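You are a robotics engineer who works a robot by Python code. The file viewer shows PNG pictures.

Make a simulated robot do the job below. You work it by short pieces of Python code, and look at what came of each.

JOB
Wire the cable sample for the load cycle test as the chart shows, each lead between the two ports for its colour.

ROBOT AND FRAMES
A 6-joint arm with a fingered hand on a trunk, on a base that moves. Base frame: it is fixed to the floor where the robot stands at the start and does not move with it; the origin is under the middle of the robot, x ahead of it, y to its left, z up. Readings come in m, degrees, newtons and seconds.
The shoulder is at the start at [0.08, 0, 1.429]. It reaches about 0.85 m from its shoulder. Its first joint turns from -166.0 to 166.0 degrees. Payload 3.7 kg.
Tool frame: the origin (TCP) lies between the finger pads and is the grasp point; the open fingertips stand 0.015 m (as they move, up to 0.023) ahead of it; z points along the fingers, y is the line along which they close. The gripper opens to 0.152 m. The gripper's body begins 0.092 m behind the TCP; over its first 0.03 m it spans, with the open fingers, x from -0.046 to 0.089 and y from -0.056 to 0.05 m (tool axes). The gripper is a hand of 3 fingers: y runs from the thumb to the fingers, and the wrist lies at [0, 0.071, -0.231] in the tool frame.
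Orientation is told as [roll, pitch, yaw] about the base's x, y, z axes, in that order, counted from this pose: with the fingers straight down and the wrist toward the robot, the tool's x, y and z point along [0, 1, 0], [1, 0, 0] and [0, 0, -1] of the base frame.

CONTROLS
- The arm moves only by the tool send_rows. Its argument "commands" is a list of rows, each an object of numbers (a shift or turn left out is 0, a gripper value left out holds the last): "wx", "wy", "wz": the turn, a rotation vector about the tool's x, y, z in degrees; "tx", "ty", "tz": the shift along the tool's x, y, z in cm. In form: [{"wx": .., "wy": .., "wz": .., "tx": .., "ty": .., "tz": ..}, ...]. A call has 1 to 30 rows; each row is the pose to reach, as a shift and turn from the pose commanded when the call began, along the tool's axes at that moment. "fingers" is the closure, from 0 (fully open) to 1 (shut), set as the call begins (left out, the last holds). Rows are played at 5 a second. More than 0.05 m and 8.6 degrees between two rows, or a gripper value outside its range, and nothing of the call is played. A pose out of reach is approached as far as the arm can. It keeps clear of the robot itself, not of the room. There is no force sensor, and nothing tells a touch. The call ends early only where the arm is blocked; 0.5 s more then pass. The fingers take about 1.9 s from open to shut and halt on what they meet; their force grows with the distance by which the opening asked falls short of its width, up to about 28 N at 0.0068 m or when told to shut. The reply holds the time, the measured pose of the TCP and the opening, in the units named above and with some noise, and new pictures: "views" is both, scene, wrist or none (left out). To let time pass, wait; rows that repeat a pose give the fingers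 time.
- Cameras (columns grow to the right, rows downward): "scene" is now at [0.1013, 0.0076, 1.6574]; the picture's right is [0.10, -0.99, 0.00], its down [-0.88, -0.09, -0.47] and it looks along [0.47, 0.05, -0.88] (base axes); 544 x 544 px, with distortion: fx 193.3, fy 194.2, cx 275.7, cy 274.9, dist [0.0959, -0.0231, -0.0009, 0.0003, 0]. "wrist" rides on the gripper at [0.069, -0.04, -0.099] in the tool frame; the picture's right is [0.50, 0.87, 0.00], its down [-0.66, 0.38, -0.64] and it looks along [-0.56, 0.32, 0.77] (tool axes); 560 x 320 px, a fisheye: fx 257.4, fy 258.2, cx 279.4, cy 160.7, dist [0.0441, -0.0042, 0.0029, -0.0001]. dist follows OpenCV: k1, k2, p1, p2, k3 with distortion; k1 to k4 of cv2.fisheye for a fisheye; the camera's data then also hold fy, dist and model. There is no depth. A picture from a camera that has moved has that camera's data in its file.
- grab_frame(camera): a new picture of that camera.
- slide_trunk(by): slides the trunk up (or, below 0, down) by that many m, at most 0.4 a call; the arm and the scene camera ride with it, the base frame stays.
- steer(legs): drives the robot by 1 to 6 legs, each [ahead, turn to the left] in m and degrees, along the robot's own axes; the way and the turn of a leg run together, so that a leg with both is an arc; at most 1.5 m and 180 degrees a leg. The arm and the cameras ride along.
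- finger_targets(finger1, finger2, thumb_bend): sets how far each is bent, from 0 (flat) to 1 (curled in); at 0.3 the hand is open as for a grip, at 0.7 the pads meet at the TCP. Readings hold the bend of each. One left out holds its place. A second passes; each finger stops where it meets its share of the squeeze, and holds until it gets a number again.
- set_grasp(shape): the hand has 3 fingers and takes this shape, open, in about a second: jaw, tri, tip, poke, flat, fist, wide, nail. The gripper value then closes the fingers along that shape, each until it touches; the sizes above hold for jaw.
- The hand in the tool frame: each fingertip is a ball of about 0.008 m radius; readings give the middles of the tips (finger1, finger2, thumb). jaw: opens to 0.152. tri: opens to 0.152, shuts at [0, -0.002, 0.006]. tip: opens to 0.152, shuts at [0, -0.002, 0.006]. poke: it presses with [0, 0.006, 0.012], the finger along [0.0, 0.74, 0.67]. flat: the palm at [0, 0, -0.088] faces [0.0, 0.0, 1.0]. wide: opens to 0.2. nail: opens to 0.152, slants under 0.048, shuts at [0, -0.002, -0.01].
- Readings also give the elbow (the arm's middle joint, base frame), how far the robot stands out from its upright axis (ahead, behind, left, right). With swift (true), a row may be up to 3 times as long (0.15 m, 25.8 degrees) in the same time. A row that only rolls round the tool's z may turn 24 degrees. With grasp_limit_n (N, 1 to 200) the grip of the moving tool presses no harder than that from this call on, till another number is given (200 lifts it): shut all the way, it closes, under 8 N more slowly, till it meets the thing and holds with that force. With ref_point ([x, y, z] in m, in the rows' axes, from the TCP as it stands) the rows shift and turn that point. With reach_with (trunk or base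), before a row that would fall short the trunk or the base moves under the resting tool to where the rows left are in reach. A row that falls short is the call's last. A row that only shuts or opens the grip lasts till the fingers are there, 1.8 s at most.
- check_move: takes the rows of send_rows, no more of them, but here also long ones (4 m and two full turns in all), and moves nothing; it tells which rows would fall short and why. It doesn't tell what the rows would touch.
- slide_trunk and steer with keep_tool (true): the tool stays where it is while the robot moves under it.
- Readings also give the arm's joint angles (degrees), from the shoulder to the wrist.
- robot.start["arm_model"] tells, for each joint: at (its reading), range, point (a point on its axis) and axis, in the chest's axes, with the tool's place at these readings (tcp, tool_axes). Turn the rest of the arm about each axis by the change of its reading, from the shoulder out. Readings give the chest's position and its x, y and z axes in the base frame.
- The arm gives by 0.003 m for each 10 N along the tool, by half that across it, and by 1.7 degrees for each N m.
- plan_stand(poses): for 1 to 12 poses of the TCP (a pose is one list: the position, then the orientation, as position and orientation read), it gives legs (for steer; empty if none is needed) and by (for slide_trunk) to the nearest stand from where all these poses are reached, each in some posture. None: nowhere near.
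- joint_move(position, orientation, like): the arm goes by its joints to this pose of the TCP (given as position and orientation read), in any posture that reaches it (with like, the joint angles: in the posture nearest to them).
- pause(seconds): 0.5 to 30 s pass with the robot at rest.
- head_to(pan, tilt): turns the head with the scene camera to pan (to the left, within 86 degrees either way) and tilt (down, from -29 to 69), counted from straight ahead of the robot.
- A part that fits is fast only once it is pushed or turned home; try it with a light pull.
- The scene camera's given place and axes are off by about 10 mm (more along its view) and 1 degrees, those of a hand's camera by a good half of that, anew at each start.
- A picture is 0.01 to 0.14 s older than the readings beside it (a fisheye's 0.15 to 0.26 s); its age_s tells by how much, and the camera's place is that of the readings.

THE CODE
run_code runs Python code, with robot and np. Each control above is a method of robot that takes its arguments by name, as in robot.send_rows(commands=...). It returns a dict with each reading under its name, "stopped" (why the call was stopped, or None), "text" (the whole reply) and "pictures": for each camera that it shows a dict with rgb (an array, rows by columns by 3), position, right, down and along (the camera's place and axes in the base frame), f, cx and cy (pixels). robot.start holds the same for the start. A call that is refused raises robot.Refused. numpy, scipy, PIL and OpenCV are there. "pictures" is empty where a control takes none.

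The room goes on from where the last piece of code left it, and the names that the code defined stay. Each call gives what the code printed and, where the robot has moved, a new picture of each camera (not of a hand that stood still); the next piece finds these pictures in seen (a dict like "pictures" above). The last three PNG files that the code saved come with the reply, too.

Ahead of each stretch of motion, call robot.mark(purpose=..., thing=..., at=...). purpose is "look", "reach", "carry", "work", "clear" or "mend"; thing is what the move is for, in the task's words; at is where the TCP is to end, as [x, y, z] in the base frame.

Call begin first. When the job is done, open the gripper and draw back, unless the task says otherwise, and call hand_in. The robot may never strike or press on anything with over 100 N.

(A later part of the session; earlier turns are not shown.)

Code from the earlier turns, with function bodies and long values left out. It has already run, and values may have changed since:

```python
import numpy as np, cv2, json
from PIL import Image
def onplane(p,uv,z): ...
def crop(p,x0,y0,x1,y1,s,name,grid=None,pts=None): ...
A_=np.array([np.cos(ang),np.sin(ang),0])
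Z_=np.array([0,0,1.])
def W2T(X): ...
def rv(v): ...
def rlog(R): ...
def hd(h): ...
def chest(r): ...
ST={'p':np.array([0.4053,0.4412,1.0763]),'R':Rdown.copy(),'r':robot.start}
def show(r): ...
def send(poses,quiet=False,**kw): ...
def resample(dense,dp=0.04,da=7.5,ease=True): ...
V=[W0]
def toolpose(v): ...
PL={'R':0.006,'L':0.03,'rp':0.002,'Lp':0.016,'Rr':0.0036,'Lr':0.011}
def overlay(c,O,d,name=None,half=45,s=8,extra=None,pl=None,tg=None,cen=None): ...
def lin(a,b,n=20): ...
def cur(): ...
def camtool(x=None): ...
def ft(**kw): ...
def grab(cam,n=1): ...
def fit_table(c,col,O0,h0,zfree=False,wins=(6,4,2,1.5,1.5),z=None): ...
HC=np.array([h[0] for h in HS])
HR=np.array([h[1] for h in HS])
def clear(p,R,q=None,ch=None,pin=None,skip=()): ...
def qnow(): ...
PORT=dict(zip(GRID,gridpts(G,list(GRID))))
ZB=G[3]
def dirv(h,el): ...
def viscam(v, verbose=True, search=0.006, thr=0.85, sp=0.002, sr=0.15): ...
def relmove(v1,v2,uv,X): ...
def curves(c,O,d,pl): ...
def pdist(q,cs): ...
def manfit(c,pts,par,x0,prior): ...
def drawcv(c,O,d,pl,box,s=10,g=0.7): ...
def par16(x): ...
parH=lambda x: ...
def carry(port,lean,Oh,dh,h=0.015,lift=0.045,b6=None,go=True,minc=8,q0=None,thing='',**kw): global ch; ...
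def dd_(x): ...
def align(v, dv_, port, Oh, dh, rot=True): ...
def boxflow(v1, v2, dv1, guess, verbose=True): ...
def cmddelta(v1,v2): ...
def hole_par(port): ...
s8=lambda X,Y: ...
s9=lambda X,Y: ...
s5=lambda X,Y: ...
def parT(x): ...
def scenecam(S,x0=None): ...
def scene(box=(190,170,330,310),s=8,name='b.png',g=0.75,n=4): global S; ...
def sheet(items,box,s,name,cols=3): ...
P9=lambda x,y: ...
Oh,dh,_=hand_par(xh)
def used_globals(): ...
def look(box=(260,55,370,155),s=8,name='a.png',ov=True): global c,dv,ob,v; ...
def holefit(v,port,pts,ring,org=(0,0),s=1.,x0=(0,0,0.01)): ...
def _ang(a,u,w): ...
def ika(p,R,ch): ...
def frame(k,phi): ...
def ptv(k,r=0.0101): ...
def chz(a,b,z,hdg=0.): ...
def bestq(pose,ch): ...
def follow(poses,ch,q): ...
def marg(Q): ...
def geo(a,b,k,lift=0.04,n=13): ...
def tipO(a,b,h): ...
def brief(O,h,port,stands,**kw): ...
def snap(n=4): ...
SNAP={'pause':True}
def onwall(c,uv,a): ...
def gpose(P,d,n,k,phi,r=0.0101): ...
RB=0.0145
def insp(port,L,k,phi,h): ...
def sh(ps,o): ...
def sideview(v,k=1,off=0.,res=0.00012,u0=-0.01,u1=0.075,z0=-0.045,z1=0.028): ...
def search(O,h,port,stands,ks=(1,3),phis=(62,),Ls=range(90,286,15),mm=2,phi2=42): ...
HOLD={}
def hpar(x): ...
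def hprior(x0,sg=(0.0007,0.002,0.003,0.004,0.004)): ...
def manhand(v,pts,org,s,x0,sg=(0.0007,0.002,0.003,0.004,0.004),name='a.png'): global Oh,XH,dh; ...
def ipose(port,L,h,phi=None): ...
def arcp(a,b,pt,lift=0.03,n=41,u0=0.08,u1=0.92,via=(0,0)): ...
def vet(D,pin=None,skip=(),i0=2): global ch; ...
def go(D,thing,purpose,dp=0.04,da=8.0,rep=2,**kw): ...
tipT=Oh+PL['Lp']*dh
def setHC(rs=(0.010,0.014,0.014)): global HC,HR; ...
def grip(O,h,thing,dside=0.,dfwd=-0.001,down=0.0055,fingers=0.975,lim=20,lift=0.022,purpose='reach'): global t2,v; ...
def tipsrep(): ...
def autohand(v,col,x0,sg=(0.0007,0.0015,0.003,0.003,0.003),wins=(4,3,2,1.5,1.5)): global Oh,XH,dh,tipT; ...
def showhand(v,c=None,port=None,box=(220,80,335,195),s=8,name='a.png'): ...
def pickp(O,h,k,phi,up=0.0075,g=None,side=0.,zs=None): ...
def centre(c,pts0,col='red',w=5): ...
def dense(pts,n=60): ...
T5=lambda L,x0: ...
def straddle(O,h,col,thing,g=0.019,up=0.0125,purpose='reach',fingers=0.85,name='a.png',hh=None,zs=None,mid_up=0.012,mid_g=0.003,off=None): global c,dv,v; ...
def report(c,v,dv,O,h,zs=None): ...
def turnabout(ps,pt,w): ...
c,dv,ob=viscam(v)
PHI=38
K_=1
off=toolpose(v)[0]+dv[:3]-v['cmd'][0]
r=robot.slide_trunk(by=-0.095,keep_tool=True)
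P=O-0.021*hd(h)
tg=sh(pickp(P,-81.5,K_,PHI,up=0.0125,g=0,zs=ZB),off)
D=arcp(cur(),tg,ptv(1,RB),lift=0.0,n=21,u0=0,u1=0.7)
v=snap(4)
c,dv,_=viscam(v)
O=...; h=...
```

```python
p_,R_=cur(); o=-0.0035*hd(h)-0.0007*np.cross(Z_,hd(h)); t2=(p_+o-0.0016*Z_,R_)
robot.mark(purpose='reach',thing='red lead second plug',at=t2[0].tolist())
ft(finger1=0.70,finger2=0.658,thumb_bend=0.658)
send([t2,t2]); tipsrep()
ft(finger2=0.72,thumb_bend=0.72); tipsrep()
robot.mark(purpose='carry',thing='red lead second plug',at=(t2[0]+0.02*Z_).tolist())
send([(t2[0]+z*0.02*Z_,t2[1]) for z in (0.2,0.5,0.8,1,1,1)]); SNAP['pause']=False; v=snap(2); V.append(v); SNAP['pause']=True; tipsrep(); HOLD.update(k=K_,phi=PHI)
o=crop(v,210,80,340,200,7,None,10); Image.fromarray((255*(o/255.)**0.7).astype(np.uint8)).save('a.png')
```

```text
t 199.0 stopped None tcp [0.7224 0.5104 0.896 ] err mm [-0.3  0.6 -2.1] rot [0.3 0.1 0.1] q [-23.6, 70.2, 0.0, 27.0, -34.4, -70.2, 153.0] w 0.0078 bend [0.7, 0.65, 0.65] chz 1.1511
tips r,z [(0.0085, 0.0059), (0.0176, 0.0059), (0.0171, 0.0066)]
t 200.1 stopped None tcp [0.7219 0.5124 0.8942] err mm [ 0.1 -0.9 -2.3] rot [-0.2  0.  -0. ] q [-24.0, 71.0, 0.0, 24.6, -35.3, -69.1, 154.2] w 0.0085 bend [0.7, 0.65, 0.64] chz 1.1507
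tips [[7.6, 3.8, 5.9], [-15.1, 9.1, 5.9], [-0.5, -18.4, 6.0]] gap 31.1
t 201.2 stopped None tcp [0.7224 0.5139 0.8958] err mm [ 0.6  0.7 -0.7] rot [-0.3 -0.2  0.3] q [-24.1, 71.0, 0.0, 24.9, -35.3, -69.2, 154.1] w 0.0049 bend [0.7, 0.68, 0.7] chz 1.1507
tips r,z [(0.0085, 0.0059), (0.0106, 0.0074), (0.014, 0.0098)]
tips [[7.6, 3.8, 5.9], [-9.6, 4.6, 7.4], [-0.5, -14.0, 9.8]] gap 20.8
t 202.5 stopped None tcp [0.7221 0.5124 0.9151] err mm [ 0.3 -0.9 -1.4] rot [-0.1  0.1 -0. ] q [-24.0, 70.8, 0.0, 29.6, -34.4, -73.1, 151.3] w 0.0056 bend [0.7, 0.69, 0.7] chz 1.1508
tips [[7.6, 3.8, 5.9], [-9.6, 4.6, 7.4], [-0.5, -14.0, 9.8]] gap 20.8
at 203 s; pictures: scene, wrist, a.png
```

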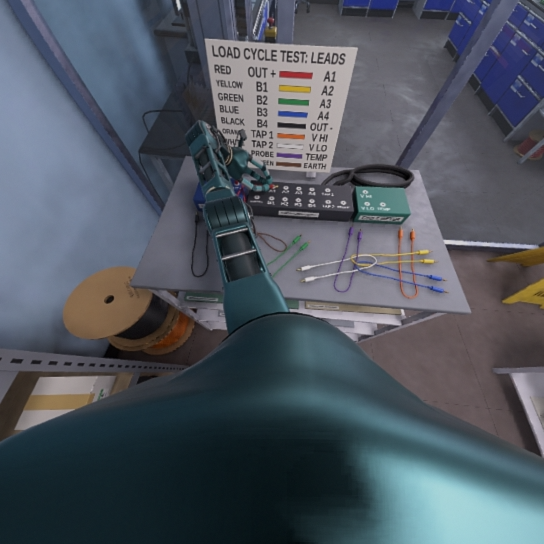

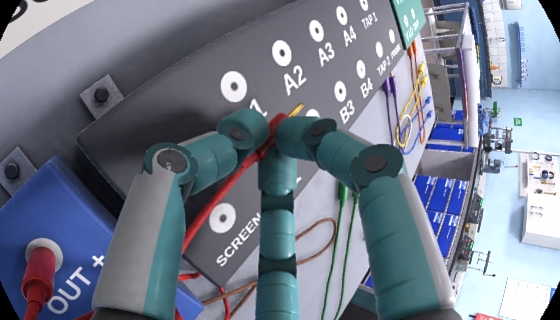

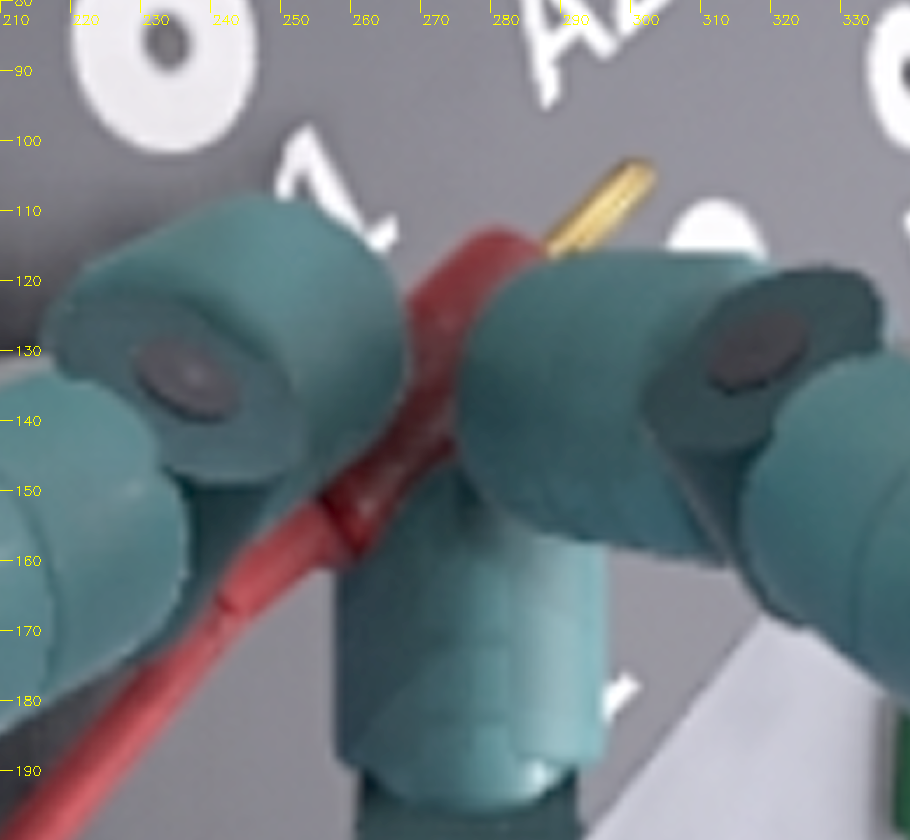

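```python
v=grab('wrist',6); v['r']={k:x for k,x in ST['r'].items() if k not in('pictures','text')}; v['cmd']=cur(); print(v['nf'])
```

```text
(11, 4)
at 203 s; pictures: none, as the robot has not moved
```

```python
inf=autohand(v,'red',(0.0,-0.003,0.021,0.003,0),sg=(0.001,0.002,0.004,0.008,0.006),wins=(6,4,3,2,1.5,1.5)); showhand(v)
```

```text
hand fit [ 1.3 -4.8 25.7  2.3 -4.7] sd [0.7 1.4 0.9 1.2 0.6] 19 0.1
at 203 s; pictures: a.png
```

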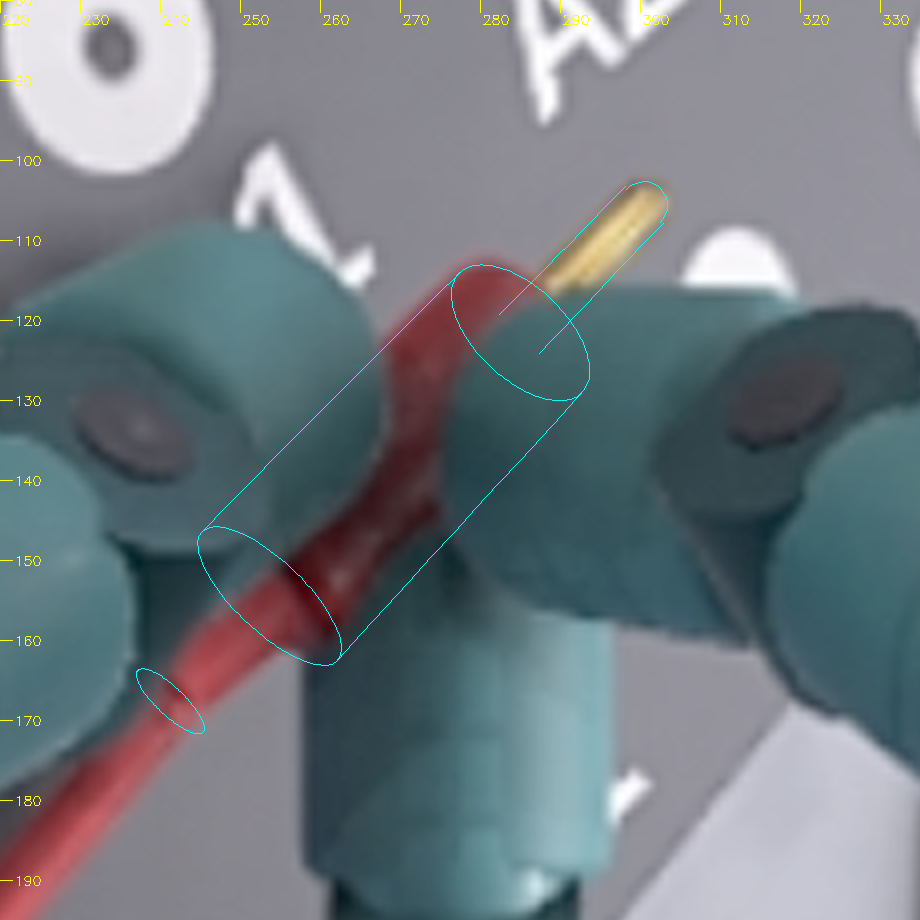

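```python
c,dv,_=viscam(v); off=toolpose(v)[0]+dv[:3]-v['cmd'][0]; print(W2T(off))
pt=ptv(1,RB)
for L in (255,260,265):
    b=sh(ipose('A1',L,0.012),off); D=arcp(cur(),b,pt,lift=0.015,n=41,u0=0.1,u1=0.92)
    print(L,np.degrees(np.linalg.norm(rlog(b[1]@cur()[1].T))).round()); vet(D,pin=tipT)
    setHC((0.0085,0.011,0.014)); vet(lin(b,sh(ipose('A1',L,-0.018),off),6),i0=0)
```

```text
ports ['SCREEN', 'B3', 'B4', 'TAP2', 'PROBE', 'VLO', 'A1', 'A2', 'A3', 'A4'] dv [2.  0.9 0.1] [-0.14  0.05 -0.03] res 0.11399999999999999 actual-cmd [ 2.8  1.5 -0.3]
[ 0.0028  0.0015 -0.0003]
255 94.0
q end [ 10.  55.   0.  63.  49. -66. 168.] margin 3.2 min|q6| 66.0 {'table': (64, 24, 40), 'box': (10, 24, 40), 'chart': (12, 19, 16), 'plugs': (39, 17, 2)}
q end [ 10.  53.   0.  60.  51. -63. 164.] margin 3.9 min|q6| 63.0 {'table': (58, 2, 5), 'box': (5, 2, 5), 'chart': (17, 19, 0), 'plugs': (130, 6, 3)}
260 93.0
q end [ 11.  59.   0.  54.  55. -67. 161.] margin 9.7 min|q6| 67.0 {'table': (64, 24, 40), 'box': (10, 24, 40), 'chart': (5, 19, 28), 'plugs': (40, 17, 2)}
q end [ 11.  57.   0.  52.  56. -64. 157.] margin 11.3 min|q6| 64.0 {'table': (58, 2, 5), 'box': (5, 2, 5), 'chart': (6, 19, 0), 'plugs': (132, 6, 1)}
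265 93.0
q end [ 12.  64.   0.  43.  60. -68. 152.] margin 15.2 min|q6| 68.0 {'table': (64, 24, 40), 'box': (10, 24, 40), 'chart': (-5, 19, 38), 'plugs': (40, 17, 2)}
q end [ 12.  63.   0.  40.  62. -66. 148.] margin 19.8 min|q6| 66.0 {'table': (58, 2, 5), 'box': (5, 2, 5), 'chart': (-5, 19, 0), 'plugs': (133, 6, 1)}
at 203 s; pictures: none, as the robot has not moved
```

```python
def vet2(D,ch_,q0_,pin=None,skip=(),i0=0):
    Q=follow(D,ch_,q0_)
    if Q is None: print('out of reach'); return None
    cl=[clear(p,R,q,ch_,pin,skip) for (p,R),q in zip(D,Q)]; mc={k:min(c_[k]+(i,) for i,c_ in enumerate(cl) if i>=i0) for k in cl[0]}
    print('q end',Q[-1].round(),'margin',round(marg(Q),1),mc); return Q
ch=chest(ST['r'])
for dz in (0.04,0.06):
  ch2=(ch[0]+dz*Z_,ch[1]); a=(cur()[0]+dz*Z_,cur()[1])
  for L in (248,252,255):
    b=sh(ipose('A1',L,0.012),off); D=arcp(a,b,pt,lift=0.0,n=41,u0=0.0,u1=0.9,via=(-0.02*A_,-0.015*A_-0.02*Z_)); print(dz,L,end=' '); vet2(D,ch2,qnow(),pin=tipT)
```

```text
0.04 248 q end [  9.  48.   0.  69.  43. -60. 173.] margin -2.1 {'table': (63, 24, 31), 'box': (9, 24, 33), 'chart': (18, 19, 0), 'plugs': (65, 16, 0)}
0.04 252 q end [ 10.  51.   0.  64.  48. -61. 168.] margin 3.2 {'table': (63, 24, 31), 'box': (9, 24, 33), 'chart': (18, 19, 0), 'plugs': (65, 16, 0)}
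0.04 255 q end [ 10.  53.   0.  59.  52. -62. 163.] margin 6.7 {'table': (63, 24, 31), 'box': (9, 24, 33), 'chart': (17, 19, 40), 'plugs': (65, 16, 0)}
0.06 248 q end [  9.  47.   0.  67.  44. -57. 171.] margin -0.5 {'table': (64, 24, 40), 'box': (10, 24, 40), 'chart': (18, 19, 0), 'plugs': (79, 16, 0)}
0.06 252 q end [ 10.  50.   0.  62.  49. -59. 165.] margin 4.3 {'table': (64, 24, 40), 'box': (10, 24, 40), 'chart': (18, 19, 0), 'plugs': (79, 16, 0)}
0.06 255 q end [ 10.  52.   0.  57.  53. -60. 160.] margin 7.5 {'table': (64, 24, 40), 'box': (10, 24, 40), 'chart': (17, 19, 40), 'plugs': (79, 16, 0)}
at 203 s; pictures: none, as the robot has not moved
```

```python
b=sh(ipose('A1',256,0.010),off); D=arcp(cur(),b,pt,lift=0.015,n=41,u0=0.08,u1=0.85,via=(-0.012*A_,-0.03*A_)); m_,c_=vet(D,pin=tipT)
def rsnap(n=4):
    global v,c,dv,ob
    v=grab('wrist',n); v['r']={k:x for k,x in ST['r'].items() if k not in('pictures','text')}; v['cmd']=cur(); V.append(v); c,dv,ob=viscam(v); print('frames',v['nf'])
if m_>2 and c_>4:
    go(D,'red lead second plug','carry',dp=0.03,da=8,rep=3); tipsrep(); rsnap(3)
    inf=autohand(v,'red',XH,sg=(0.0007,0.001,0.002,0.008,0.006),wins=(6,4,3,2,1.5,1.5)); showhand(v,c,'A1')
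```

```text
q end [ 11.  56.   0.  61.  51. -66. 166.] margin 2.1 min|q6| 66.0 {'table': (62, 24, 40), 'box': (8, 24, 40), 'chart': (15, 19, 40), 'plugs': (40, 17, 2)}
t 206.0 stopped None tcp [0.7468 0.4667 0.9281] err mm [-1.  -3.3 -1. ] rot [ 0.  -0.  -0.1] q [10.9, 55.9, 0.0, 60.9, 50.7, -65.6, 166.2] w 0.0048 bend [0.7, 0.69, 0.7] chz 1.1508
tips [[7.6, 3.8, 5.9], [-8.6, 5.2, 7.0], [-0.5, -14.0, 9.8]] gap 21.0
ports ['SCREEN', 'B3', 'A2', 'A3'] dv [ 1.4 -3.1  1.2] [0.07 0.05 0.2 ] res 0.291 actual-cmd [ 1.7 -6.1 -0.1]
frames (3, 3)
hand fit [ 1.7 -5.3 28.8  4.8 -1. ] sd [0.4 0.8 0.6 0.9 0.6] 23 0.4
at 206 s; pictures: scene, wrist, a.png
```

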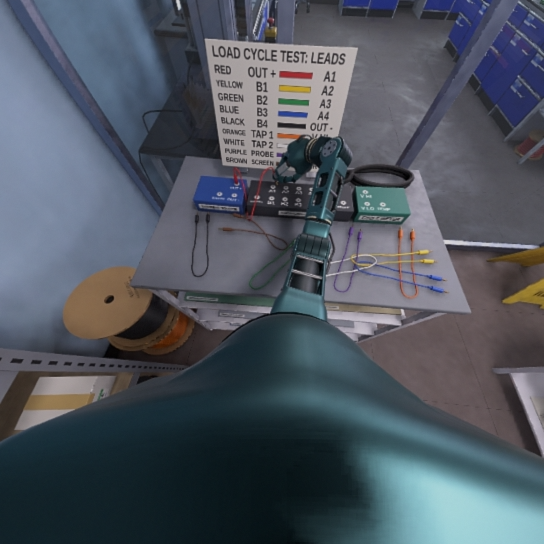

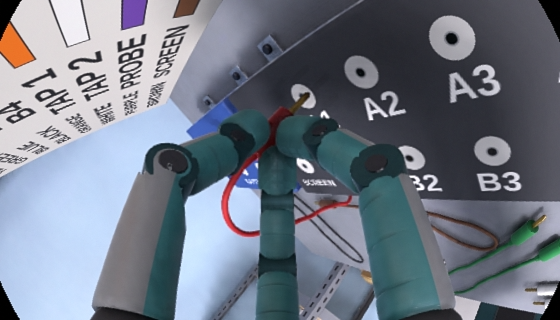

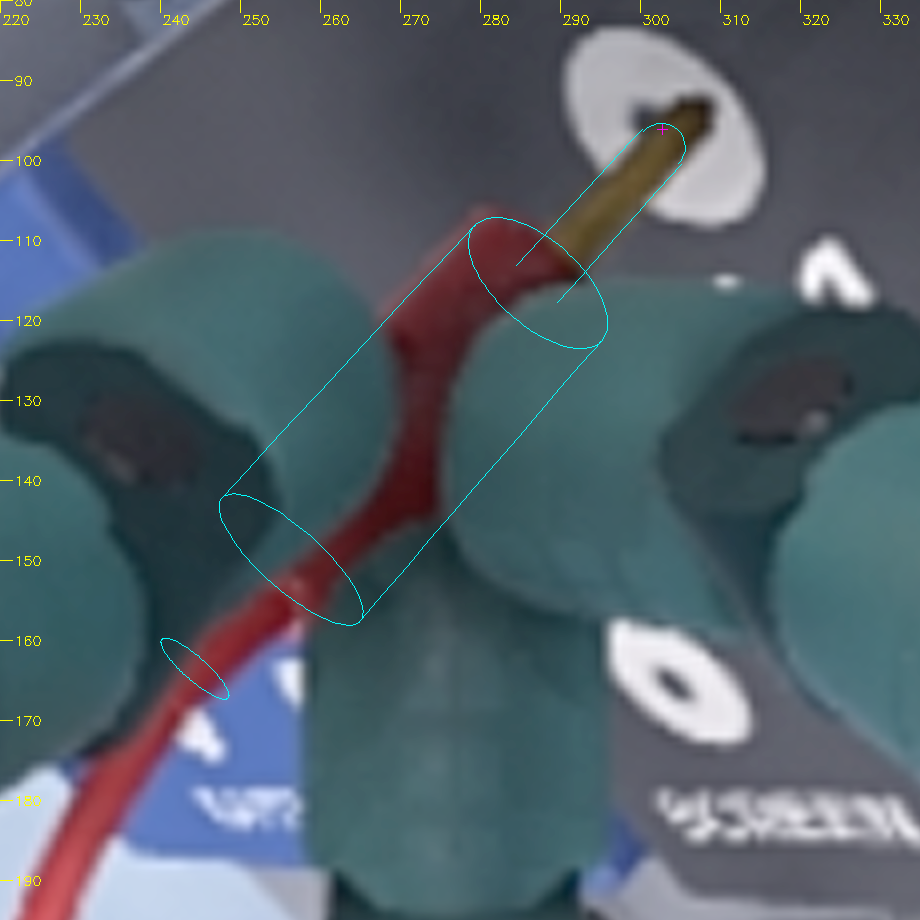

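```python
rsnap(6)
ct=camtool(); ct['rgb']=v['rgb']; print(curves(ct,Oh,dh,PL).keys())
o=crop(v,230,80,330,180,10,None,10); Image.fromarray((255*(o/255.)**0.55).astype(np.uint8)).save('a.png')
```

```text
ports ['SCREEN', 'B3', 'A2', 'A3'] dv [ 1.4 -3.1  1.2] [0.07 0.05 0.2 ] res 0.288 actual-cmd [ 1.7 -6.1 -0.1]
frames (11, 3)
dict_keys(['side', 'front', 'back', 'pin', 'apex', 'rel'])
at 206 s; pictures: a.png
```

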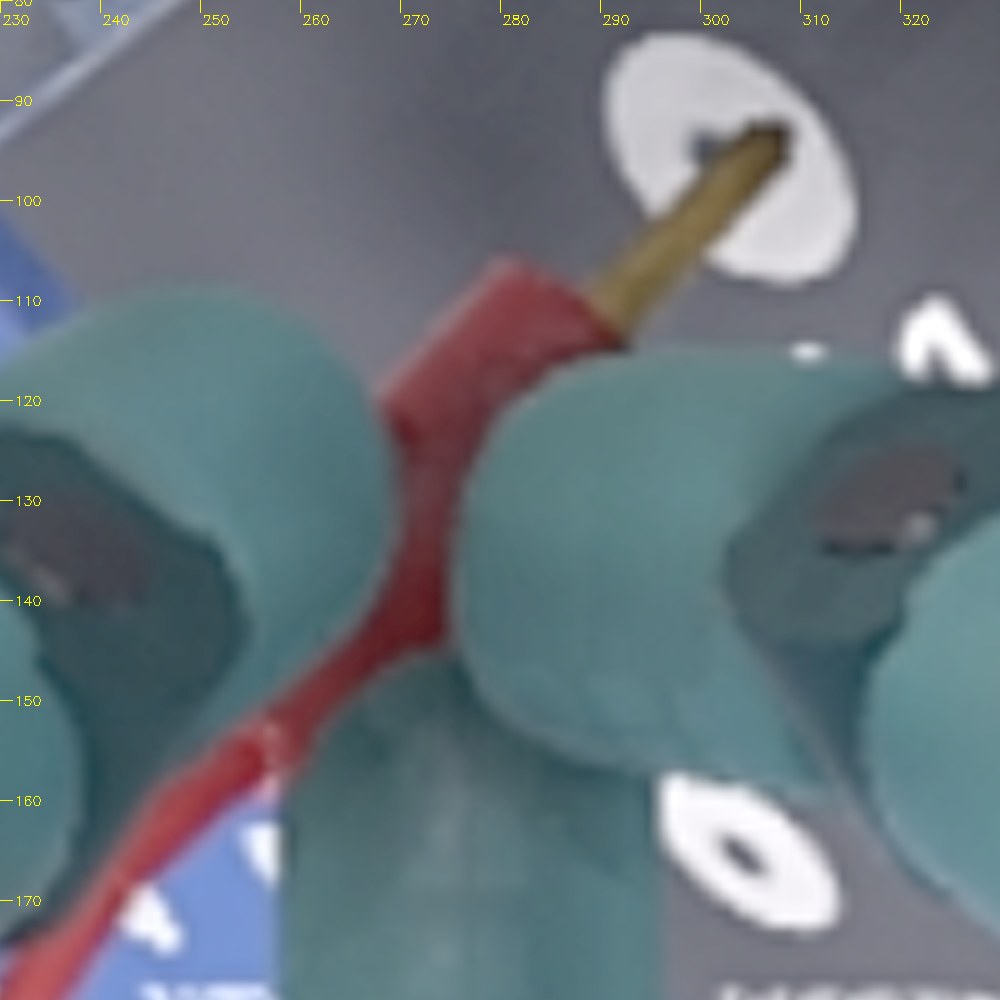

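```python
pts={'side':[(385,393),(430,342),(478,282)],'front':[(512,257),(545,273),(588,302),(622,338)],'pin':[(607,283),(650,228),(700,172),(637,322),(682,273),(740,213)],'apex':[(765,122),(788,131),(790,155)]}
manhand(v,pts,(230,80),10,(0.0013,-0.0048,0.0257,0.02,-0.002),sg=(0.001,0.0015,0.002,0.02,0.006))
inf=autohand(v,'red',XH,sg=(0.001,0.0015,0.002,0.02,0.006),wins=(2,1.5,1.5)); showhand(v,c,'A1')
p,R=toolpose(v); print('tip rel port',(W2T(p+dv[:3]+R@(Oh+0.018*dh)-PORT['A1'])*1000).round(1),'dir',W2T(R@dh).round(3))
```

```text
manfit [ 1.7 -6.1 27.7 14.7  4. ] sd [0.6 1.1 0.7 0.9 0.6] rms 0.6
hand fit [ 1.1 -6.4 28.3 12.2  3.2] sd [0.6 1.2 0.7 1.  0.7] 27 0.41
tip rel port [  3.2 -15.2   8.8] dir [ 0.089 -0.198 -0.976]
at 206 s; pictures: a.png
```

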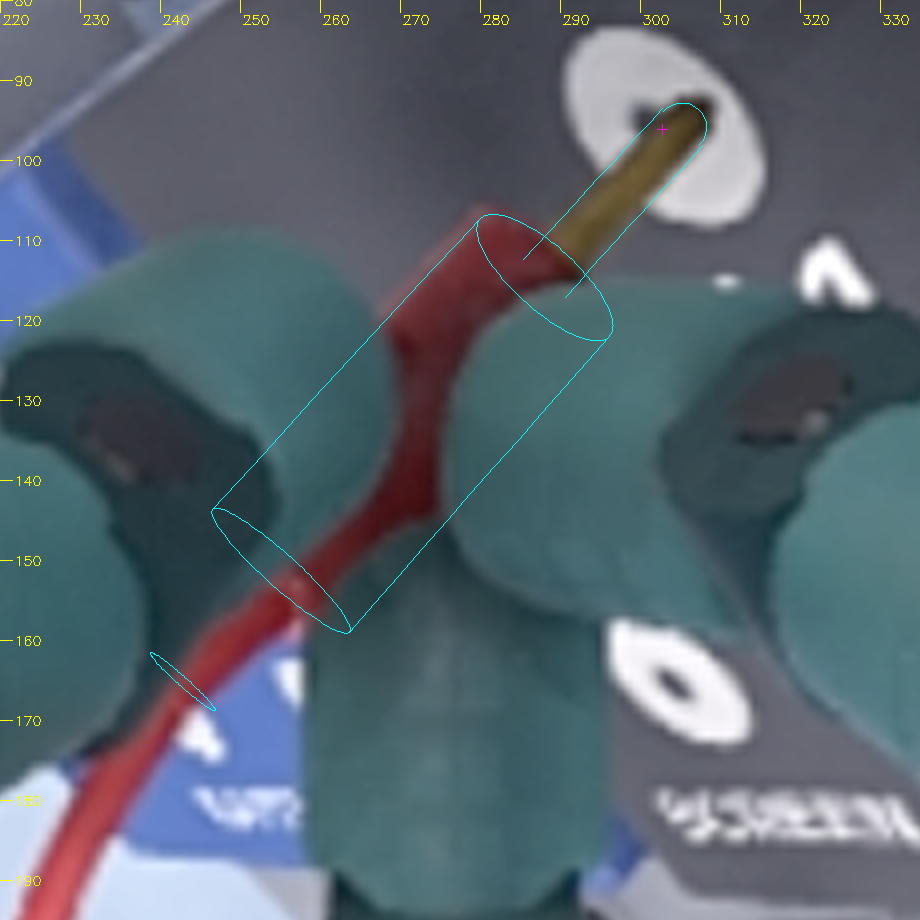

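```python
r=robot.pause(seconds=0.5); ST['r']=r; show(r); tipsrep(); rsnap(6)
x0=(0.0013,-0.0052,0.027,0.016,0.0)
inf=autohand(v,'red',x0,sg=(0.0006,0.001,0.002,0.02,0.001),wins=(4,3,2,1.5,1.5)); showhand(v,c,'A1')
p,R=toolpose(v); print('tip rel port',(W2T(p+dv[:3]+R@(Oh+0.018*dh)-PORT['A1'])*1000).round(1),'dir',W2T(R@dh).round(3))
o=crop(v,230,80,330,180,10,None,10); Image.fromarray((255*(o/255.)**0.55).astype(np.uint8)).save('b.png'); print(PL)
```

```text
t 206.5 stopped None tcp [0.7468 0.467  0.9279] err mm [-1.  -3.1 -1.2] rot [ 0.  -0.  -0.1] q [10.9, 55.8, 0.0, 60.9, 50.7, -65.7, 166.3] w 0.0048 bend [0.7, 0.69, 0.7] chz 1.1508
tips [[7.6, 3.8, 5.9], [-8.6, 5.2, 7.0], [-0.5, -14.0, 9.8]] gap 21.0
ports ['SCREEN', 'B3', 'A2', 'A3'] dv [ 1.1 -3.3  1.3] [0.05 0.05 0.15] res 0.20400000000000001 actual-cmd [ 1.3 -6.  -0.3]
frames (6, 6)
hand fit [ 1.6 -5.7 28.  10.8  2.2] sd [0.4 0.8 0.5 1.  0.5] 27 0.48
tip rel port [  2.7 -14.7   8.7] dir [ 0.078 -0.17  -0.982]
{'R': 0.0062, 'L': 0.0283, 'rp': 0.002, 'Lp': 0.018, 'Rr': 0.0036, 'Lr': 0.01, 'Re': 0.0029}
at 207 s; pictures: scene, wrist, a.png, b.png
```

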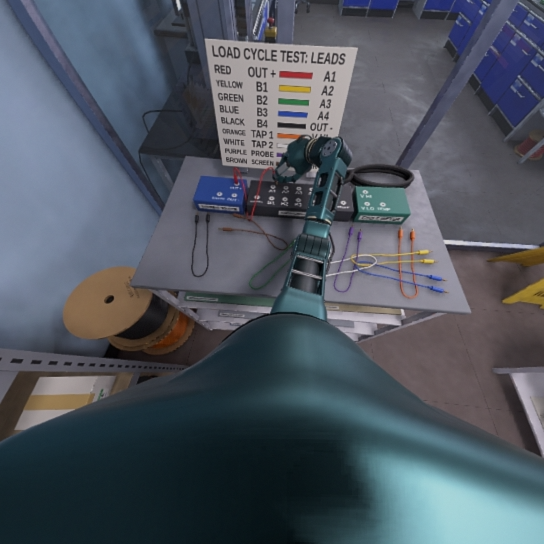

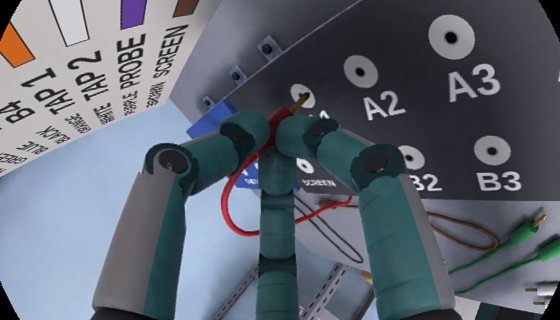

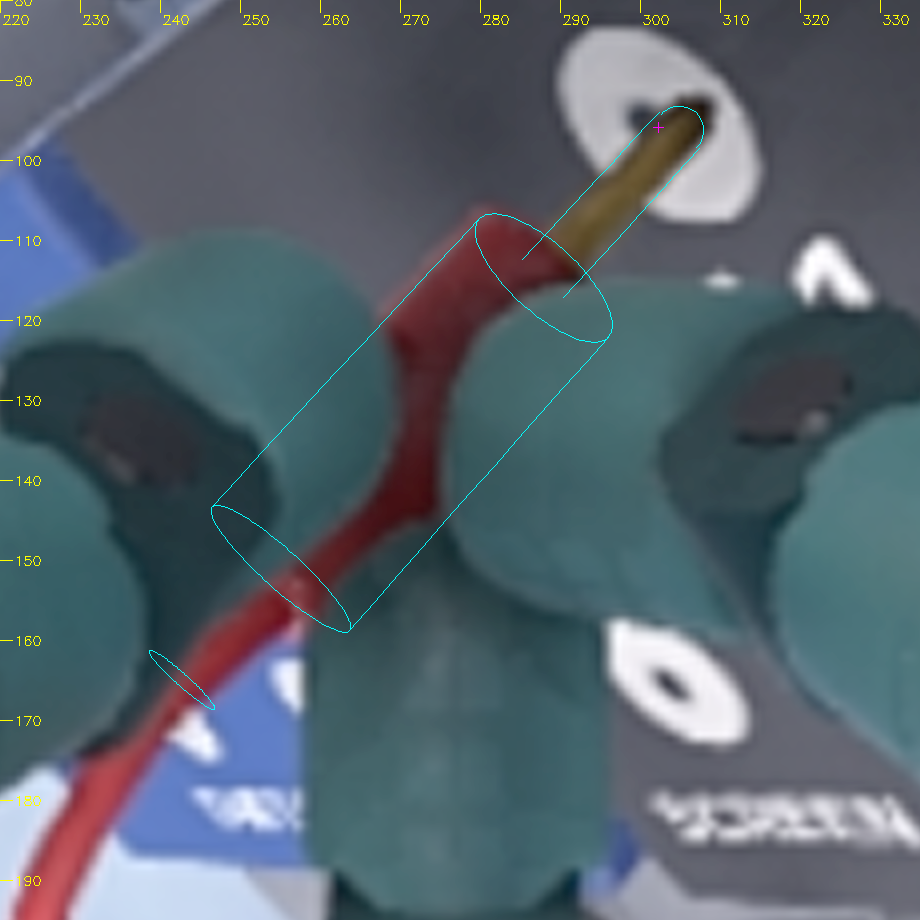

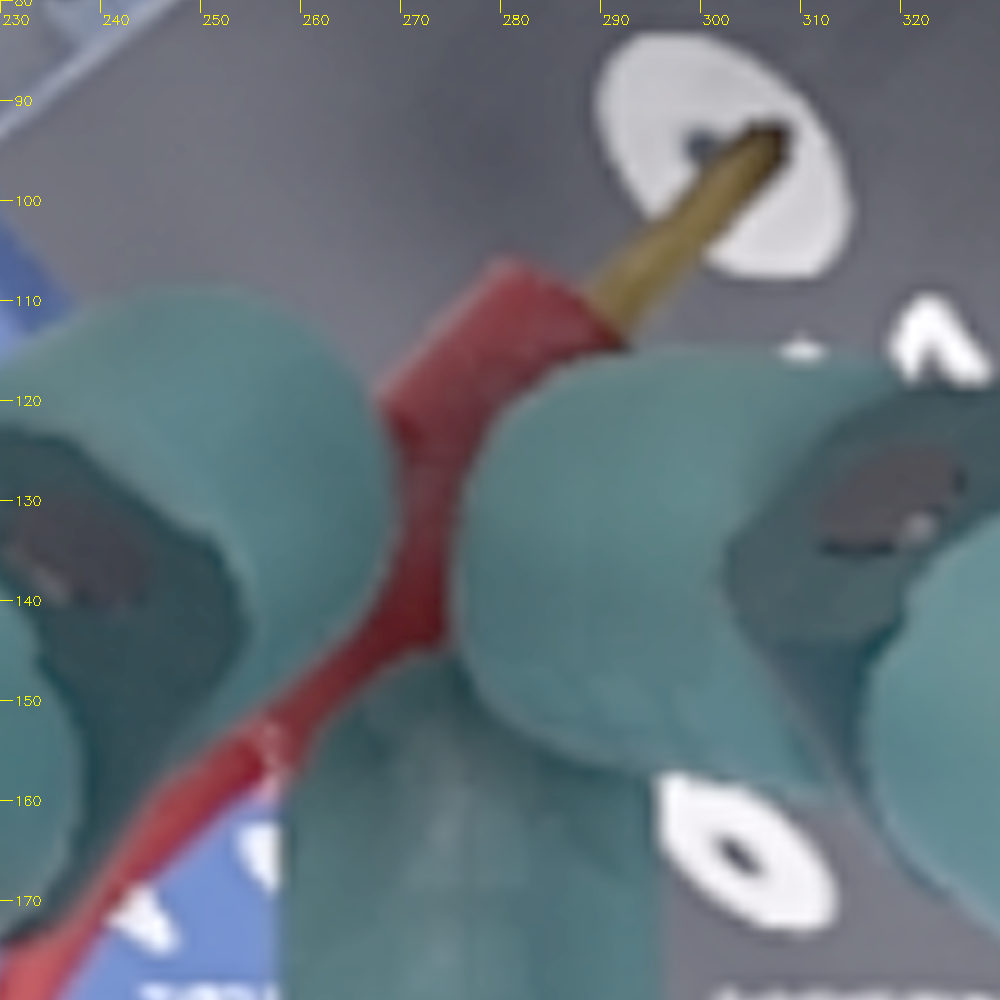

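```python
def manhand2(v,pts,org,s,x0,sg,name='a.png',verbose=True):
    global Oh,dh,XH,tipT
    ct=camtool(); ct['rgb']=v['rgb']; P={k:[(org[0]+q[0]/s,org[1]+q[1]/s) for q in pts[k]] for k in pts}
    def par(x):
        O_,d_,_=hpar(x[:5]); pl=dict(PL); pl['rp']=x[5]; return O_,d_,pl
    x0=np.r_[x0,0.0017]; sg=np.r_[sg,0.0005]
    x=manfit(ct,P,par,x0,lambda x:(x-x0)/sg); XH=x[:5]; Oh,dh,_=hpar(XH); tipT=Oh+PL['Lp']*dh
    if name: Image.fromarray(drawcv(ct,Oh,dh,par(x)[2],np.array([220,80,335,195]),8)).save(name)
def tiprel(port):
    p,R=toolpose(v); R=rv(dv[3:])@R; print('tip rel port',(W2T(p+dv[:3]+R@(Oh+0.018*dh)-PORT[port])*1000).round(1),'tilt deg',np.degrees(W2T(R@dh)[:2]).round(1))
for yaw,sy in ((0.0,0.02),(-0.003,0.0002),(0.003,0.0002),(0.0,0.0002)):
    manhand2(v,pts,(230,80),10,(0.0014,-0.005,0.026,0.016,yaw),(0.001,0.0015,0.003,0.02,sy)); tiprel('A1')
```

```text
manfit [ 2.  -5.4 27.2 14.6  4.2 -1.4] sd [0.6 1.2 0.7 0.9 0.6 0.1] rms 0.31
tip rel port [  3.6 -18.2  10.2] tilt deg [  5.3 -13.8]
manfit [ 5.1 -3.7 26.7 10.8 -2.2 -1.4] sd [0.5 1.2 0.8 0.8 0.2 0.1] rms 1.08
tip rel port [  2.2 -16.4   9.9] tilt deg [ 0.3 -8.7]
manfit [ 2.5 -5.1 27.1 13.9  3.1 -1.4] sd [0.5 1.2 0.7 0.8 0.2 0.1] rms 0.35
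tip rel port [  3.4 -17.9  10.2] tilt deg [  4.5 -12.9]
manfit [ 3.8 -4.3 26.8 12.3  0.4 -1.4] sd [0.5 1.2 0.8 0.8 0.2 0.1] rms 0.66
tip rel port [  2.8 -17.1  10. ] tilt deg [  2.4 -10.7]
at 207 s; pictures: a.png
```

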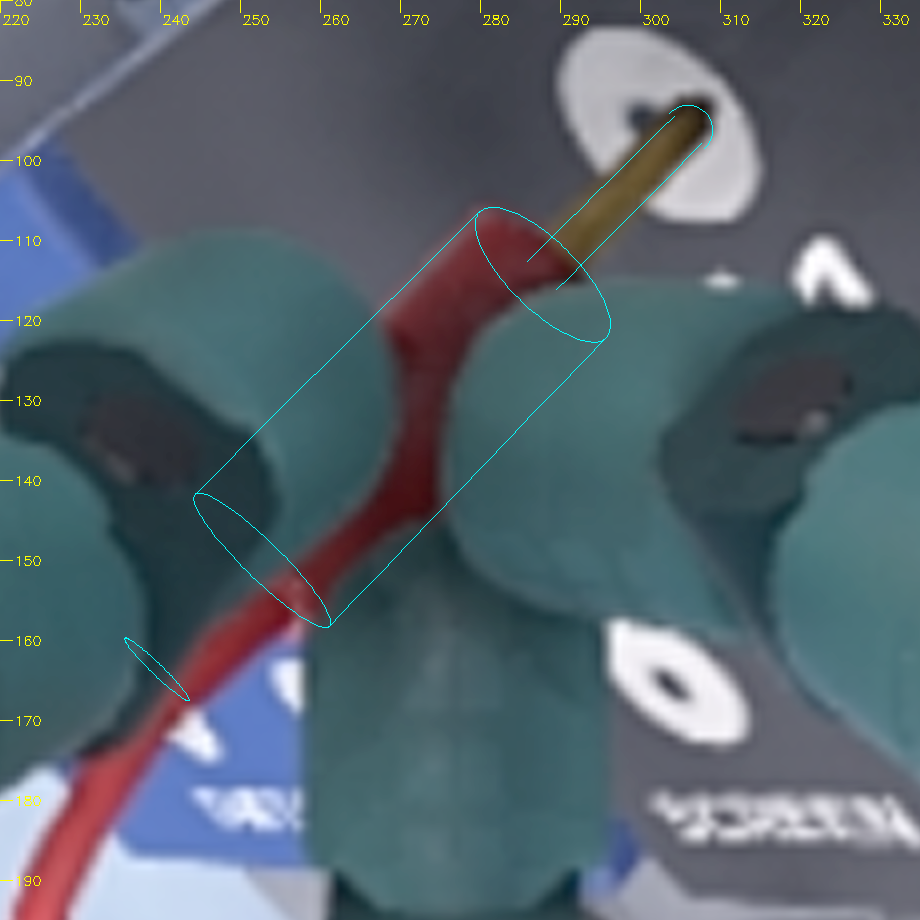

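```python
manhand2(v,pts,(230,80),10,(0.0014,-0.005,0.026,0.016,0.002),(0.001,0.0015,0.003,0.02,0.002),name=None); tiprel('A1')
F=align(v,dv,'A1',Oh,dh); b=F(0.005); D=lin(cur(),b,11); m_,c_=vet(D,pin=tipT); vet(lin(b,F(-0.018),6),i0=0)
if m_>1 and c_>2:
    robot.mark(purpose='carry',thing='red lead second plug',at=b[0].tolist()); send(resample(D,dp=0.012,da=6)+[b,b,b]); tipsrep(); rsnap(4)
    showhand(v,c,'A1'); tiprel('A1')
    o=crop(v,250,70,340,160,11,None,10); Image.fromarray((255*(o/255.)**0.55).astype(np.uint8)).save('b.png')
```

```text
manfit [ 2.1 -5.3 27.2 14.5  4.  -1.4] sd [0.6 1.2 0.7 0.9 0.6 0.1] rms 0.31
tip rel port [  3.6 -18.1  10.2] tilt deg [  5.2 -13.7]
q end [ 13.  58.   0.  48.  63. -62. 165.] margin 5.4 min|q6| 62.0 {'table': (56, 24, 10), 'box': (3, 24, 10), 'chart': (11, 19, 8), 'plugs': (123, 6, 10)}
q end [ 13.  57.   0.  45.  65. -60. 161.] margin 6.6 min|q6| 60.0 {'table': (51, 2, 5), 'box': (-3, 2, 5), 'chart': (11, 19, 0), 'plugs': (123, 6, 0)}
t 208.0 stopped None tcp [0.7475 0.4752 0.9209] err mm [-0.8 -2.2 -1. ] rot [-0.1 -0.4 -0. ] q [12.9, 57.7, 0.0, 48.3, 63.7, -61.9, 164.7] w 0.0019 bend [0.69, 0.71, 0.7] chz 1.1508
tips [[9.3, 5.5, 8.1], [-4.1, 2.2, 5.7], [-0.7, -8.5, 8.1]] gap 11.5
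ports ['B2', 'B3', 'A1', 'A2', 'A3'] dv [ 3.2 -3.4 -0.4] [0.07 0.02 0.22] res 0.22499999999999998 actual-cmd [ 2.  -5.6 -0.6]
frames (4, 4)
tip rel port [0.8 0.4 4.7] tilt deg [ 0.3 -0.2]
at 208 s; pictures: scene, wrist, a.png, b.png
```

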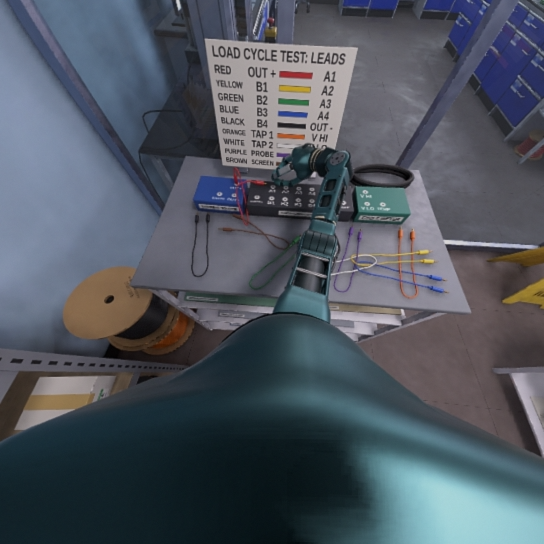

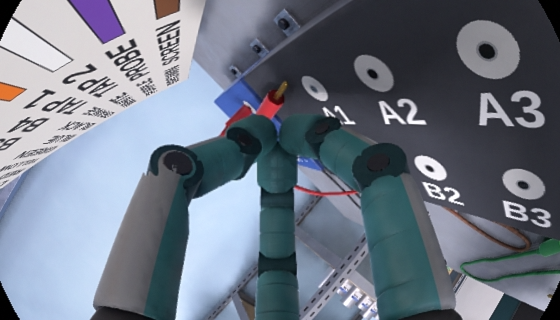

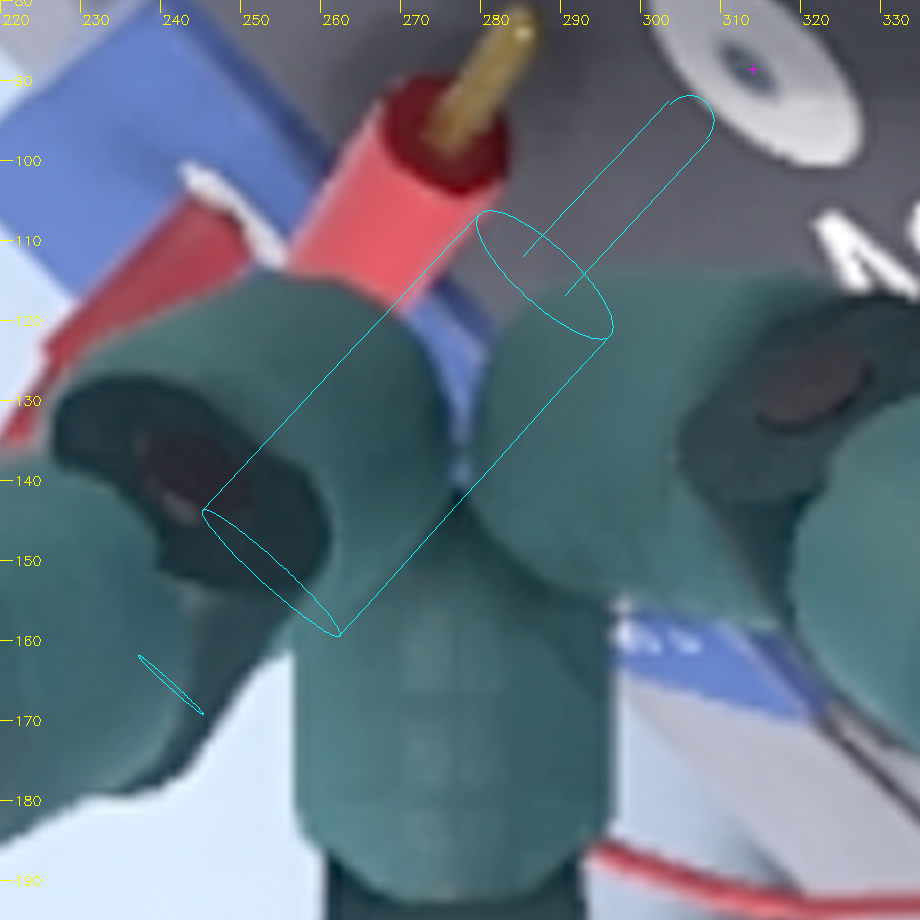

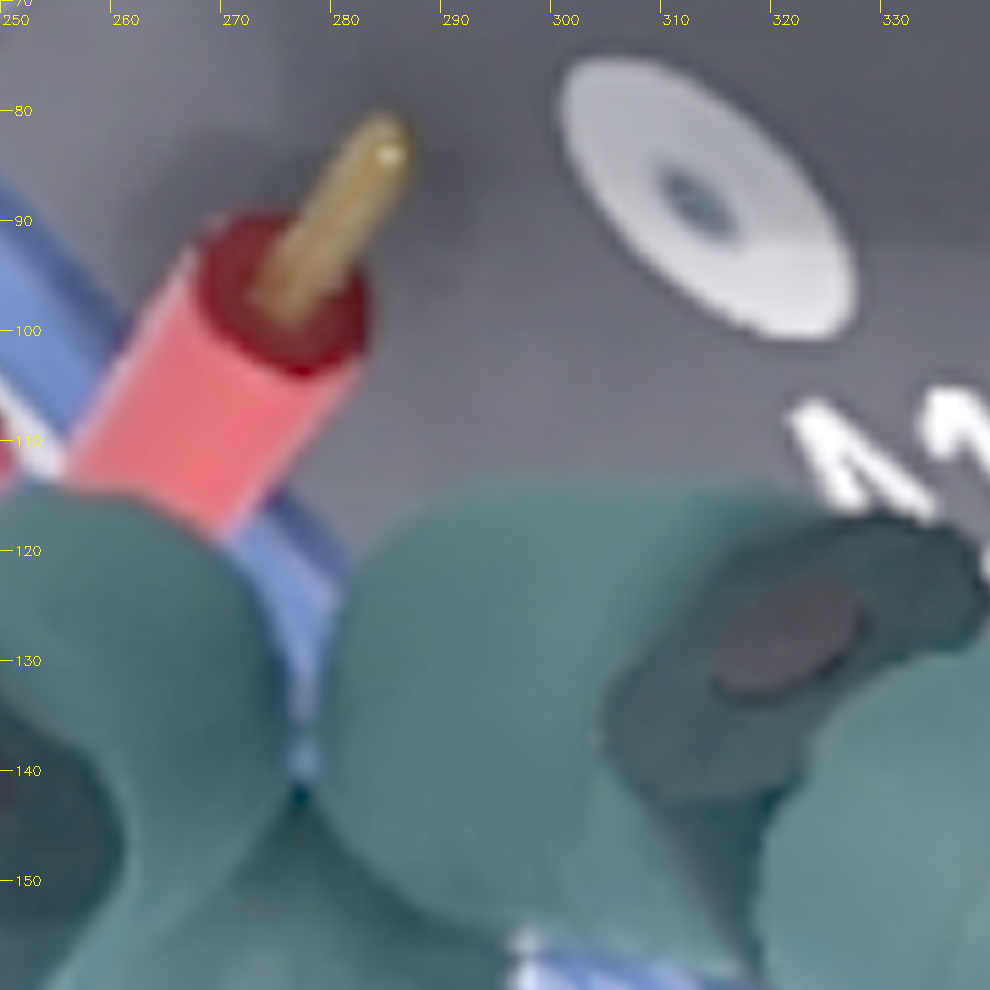

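```python
X1=onplane(c,np.array([[285.2,83.0]]),ZB+0.006)[0]; X2=onplane(c,np.array([[275.5,96.8]]),ZB+0.006)[0]; print(W2T(X1),W2T(X2))
O,h,inf=fit_table(c,'red',X2,-90,z=ZB+0.006,wins=(5,3,2,1.5,1.5)); print('plug',W2T(O),round(h,1),inf['n'],round(inf['rms'],2)); overlay(c,O,hd(h),'a.png',half=50,s=8,tg=inf['tg'][0])
scene((200,140,330,270),8,'b.png')
```

```text
[0.7684 0.5014 0.879 ] [0.7611 0.5302 0.879 ]
plug [0.7601 0.5321 0.879 ] -75.3 41 0.46
at 208 s; pictures: a.png, b.png
```

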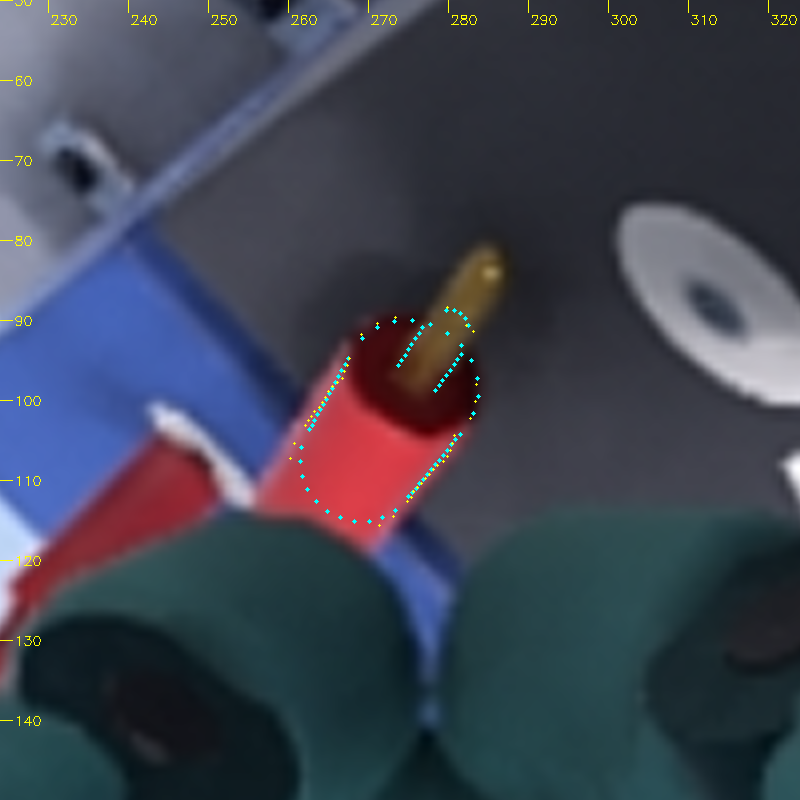

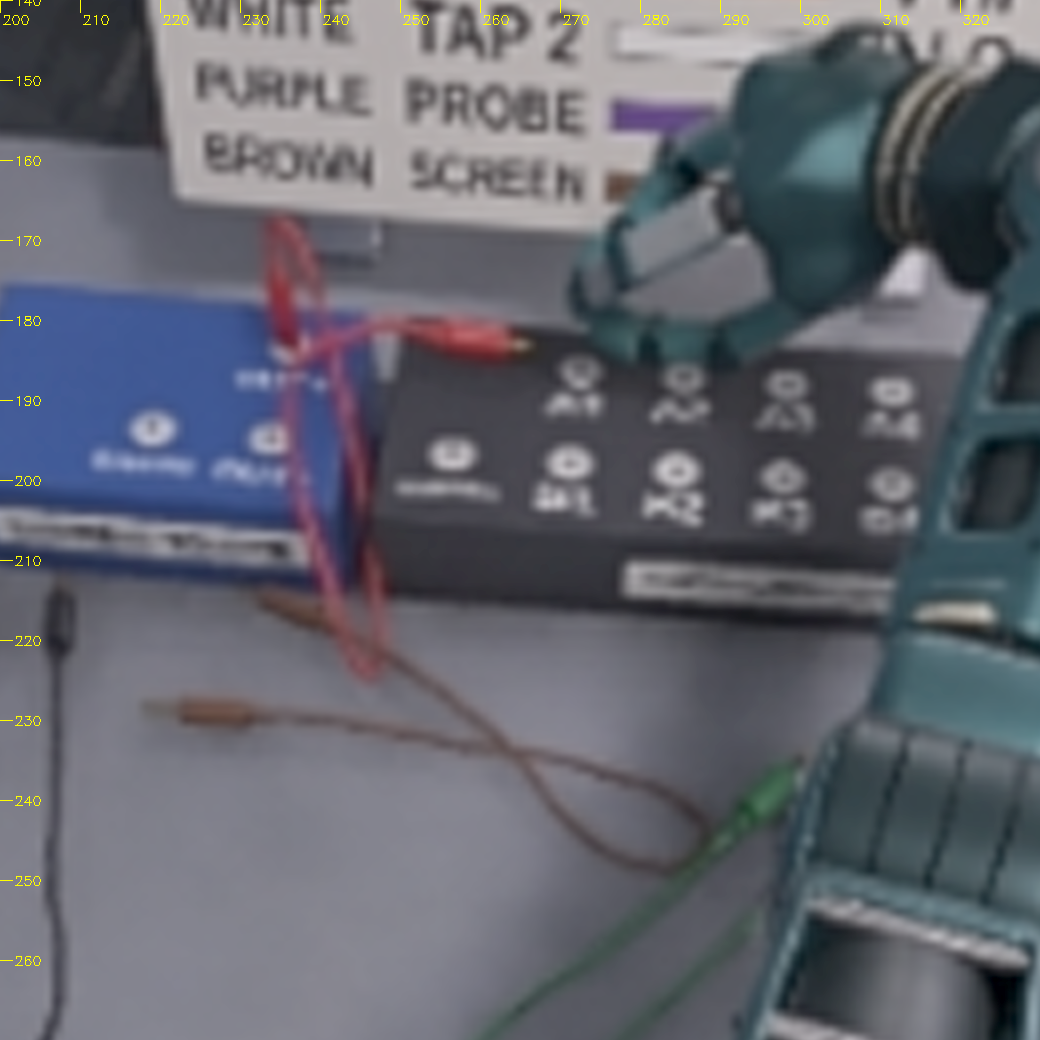

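```python
v=snap(6); c,dv,_=viscam(v)
o=crop(v,230,70,320,160,11,None,10); Image.fromarray((255*(o/255.)**0.6).astype(np.uint8)).save('a.png')
scene((225,160,285,210),18,'b.png',n=8)
```

```text
(obs)
ports ['B2', 'B3', 'A1', 'A2', 'A3'] dv [ 3.1 -3.3 -0.6] [0.06 0.04 0.22] res 0.216 actual-cmd [ 1.9 -5.5 -0.9]
at 209 s; pictures: scene, wrist, a.png, b.png
```

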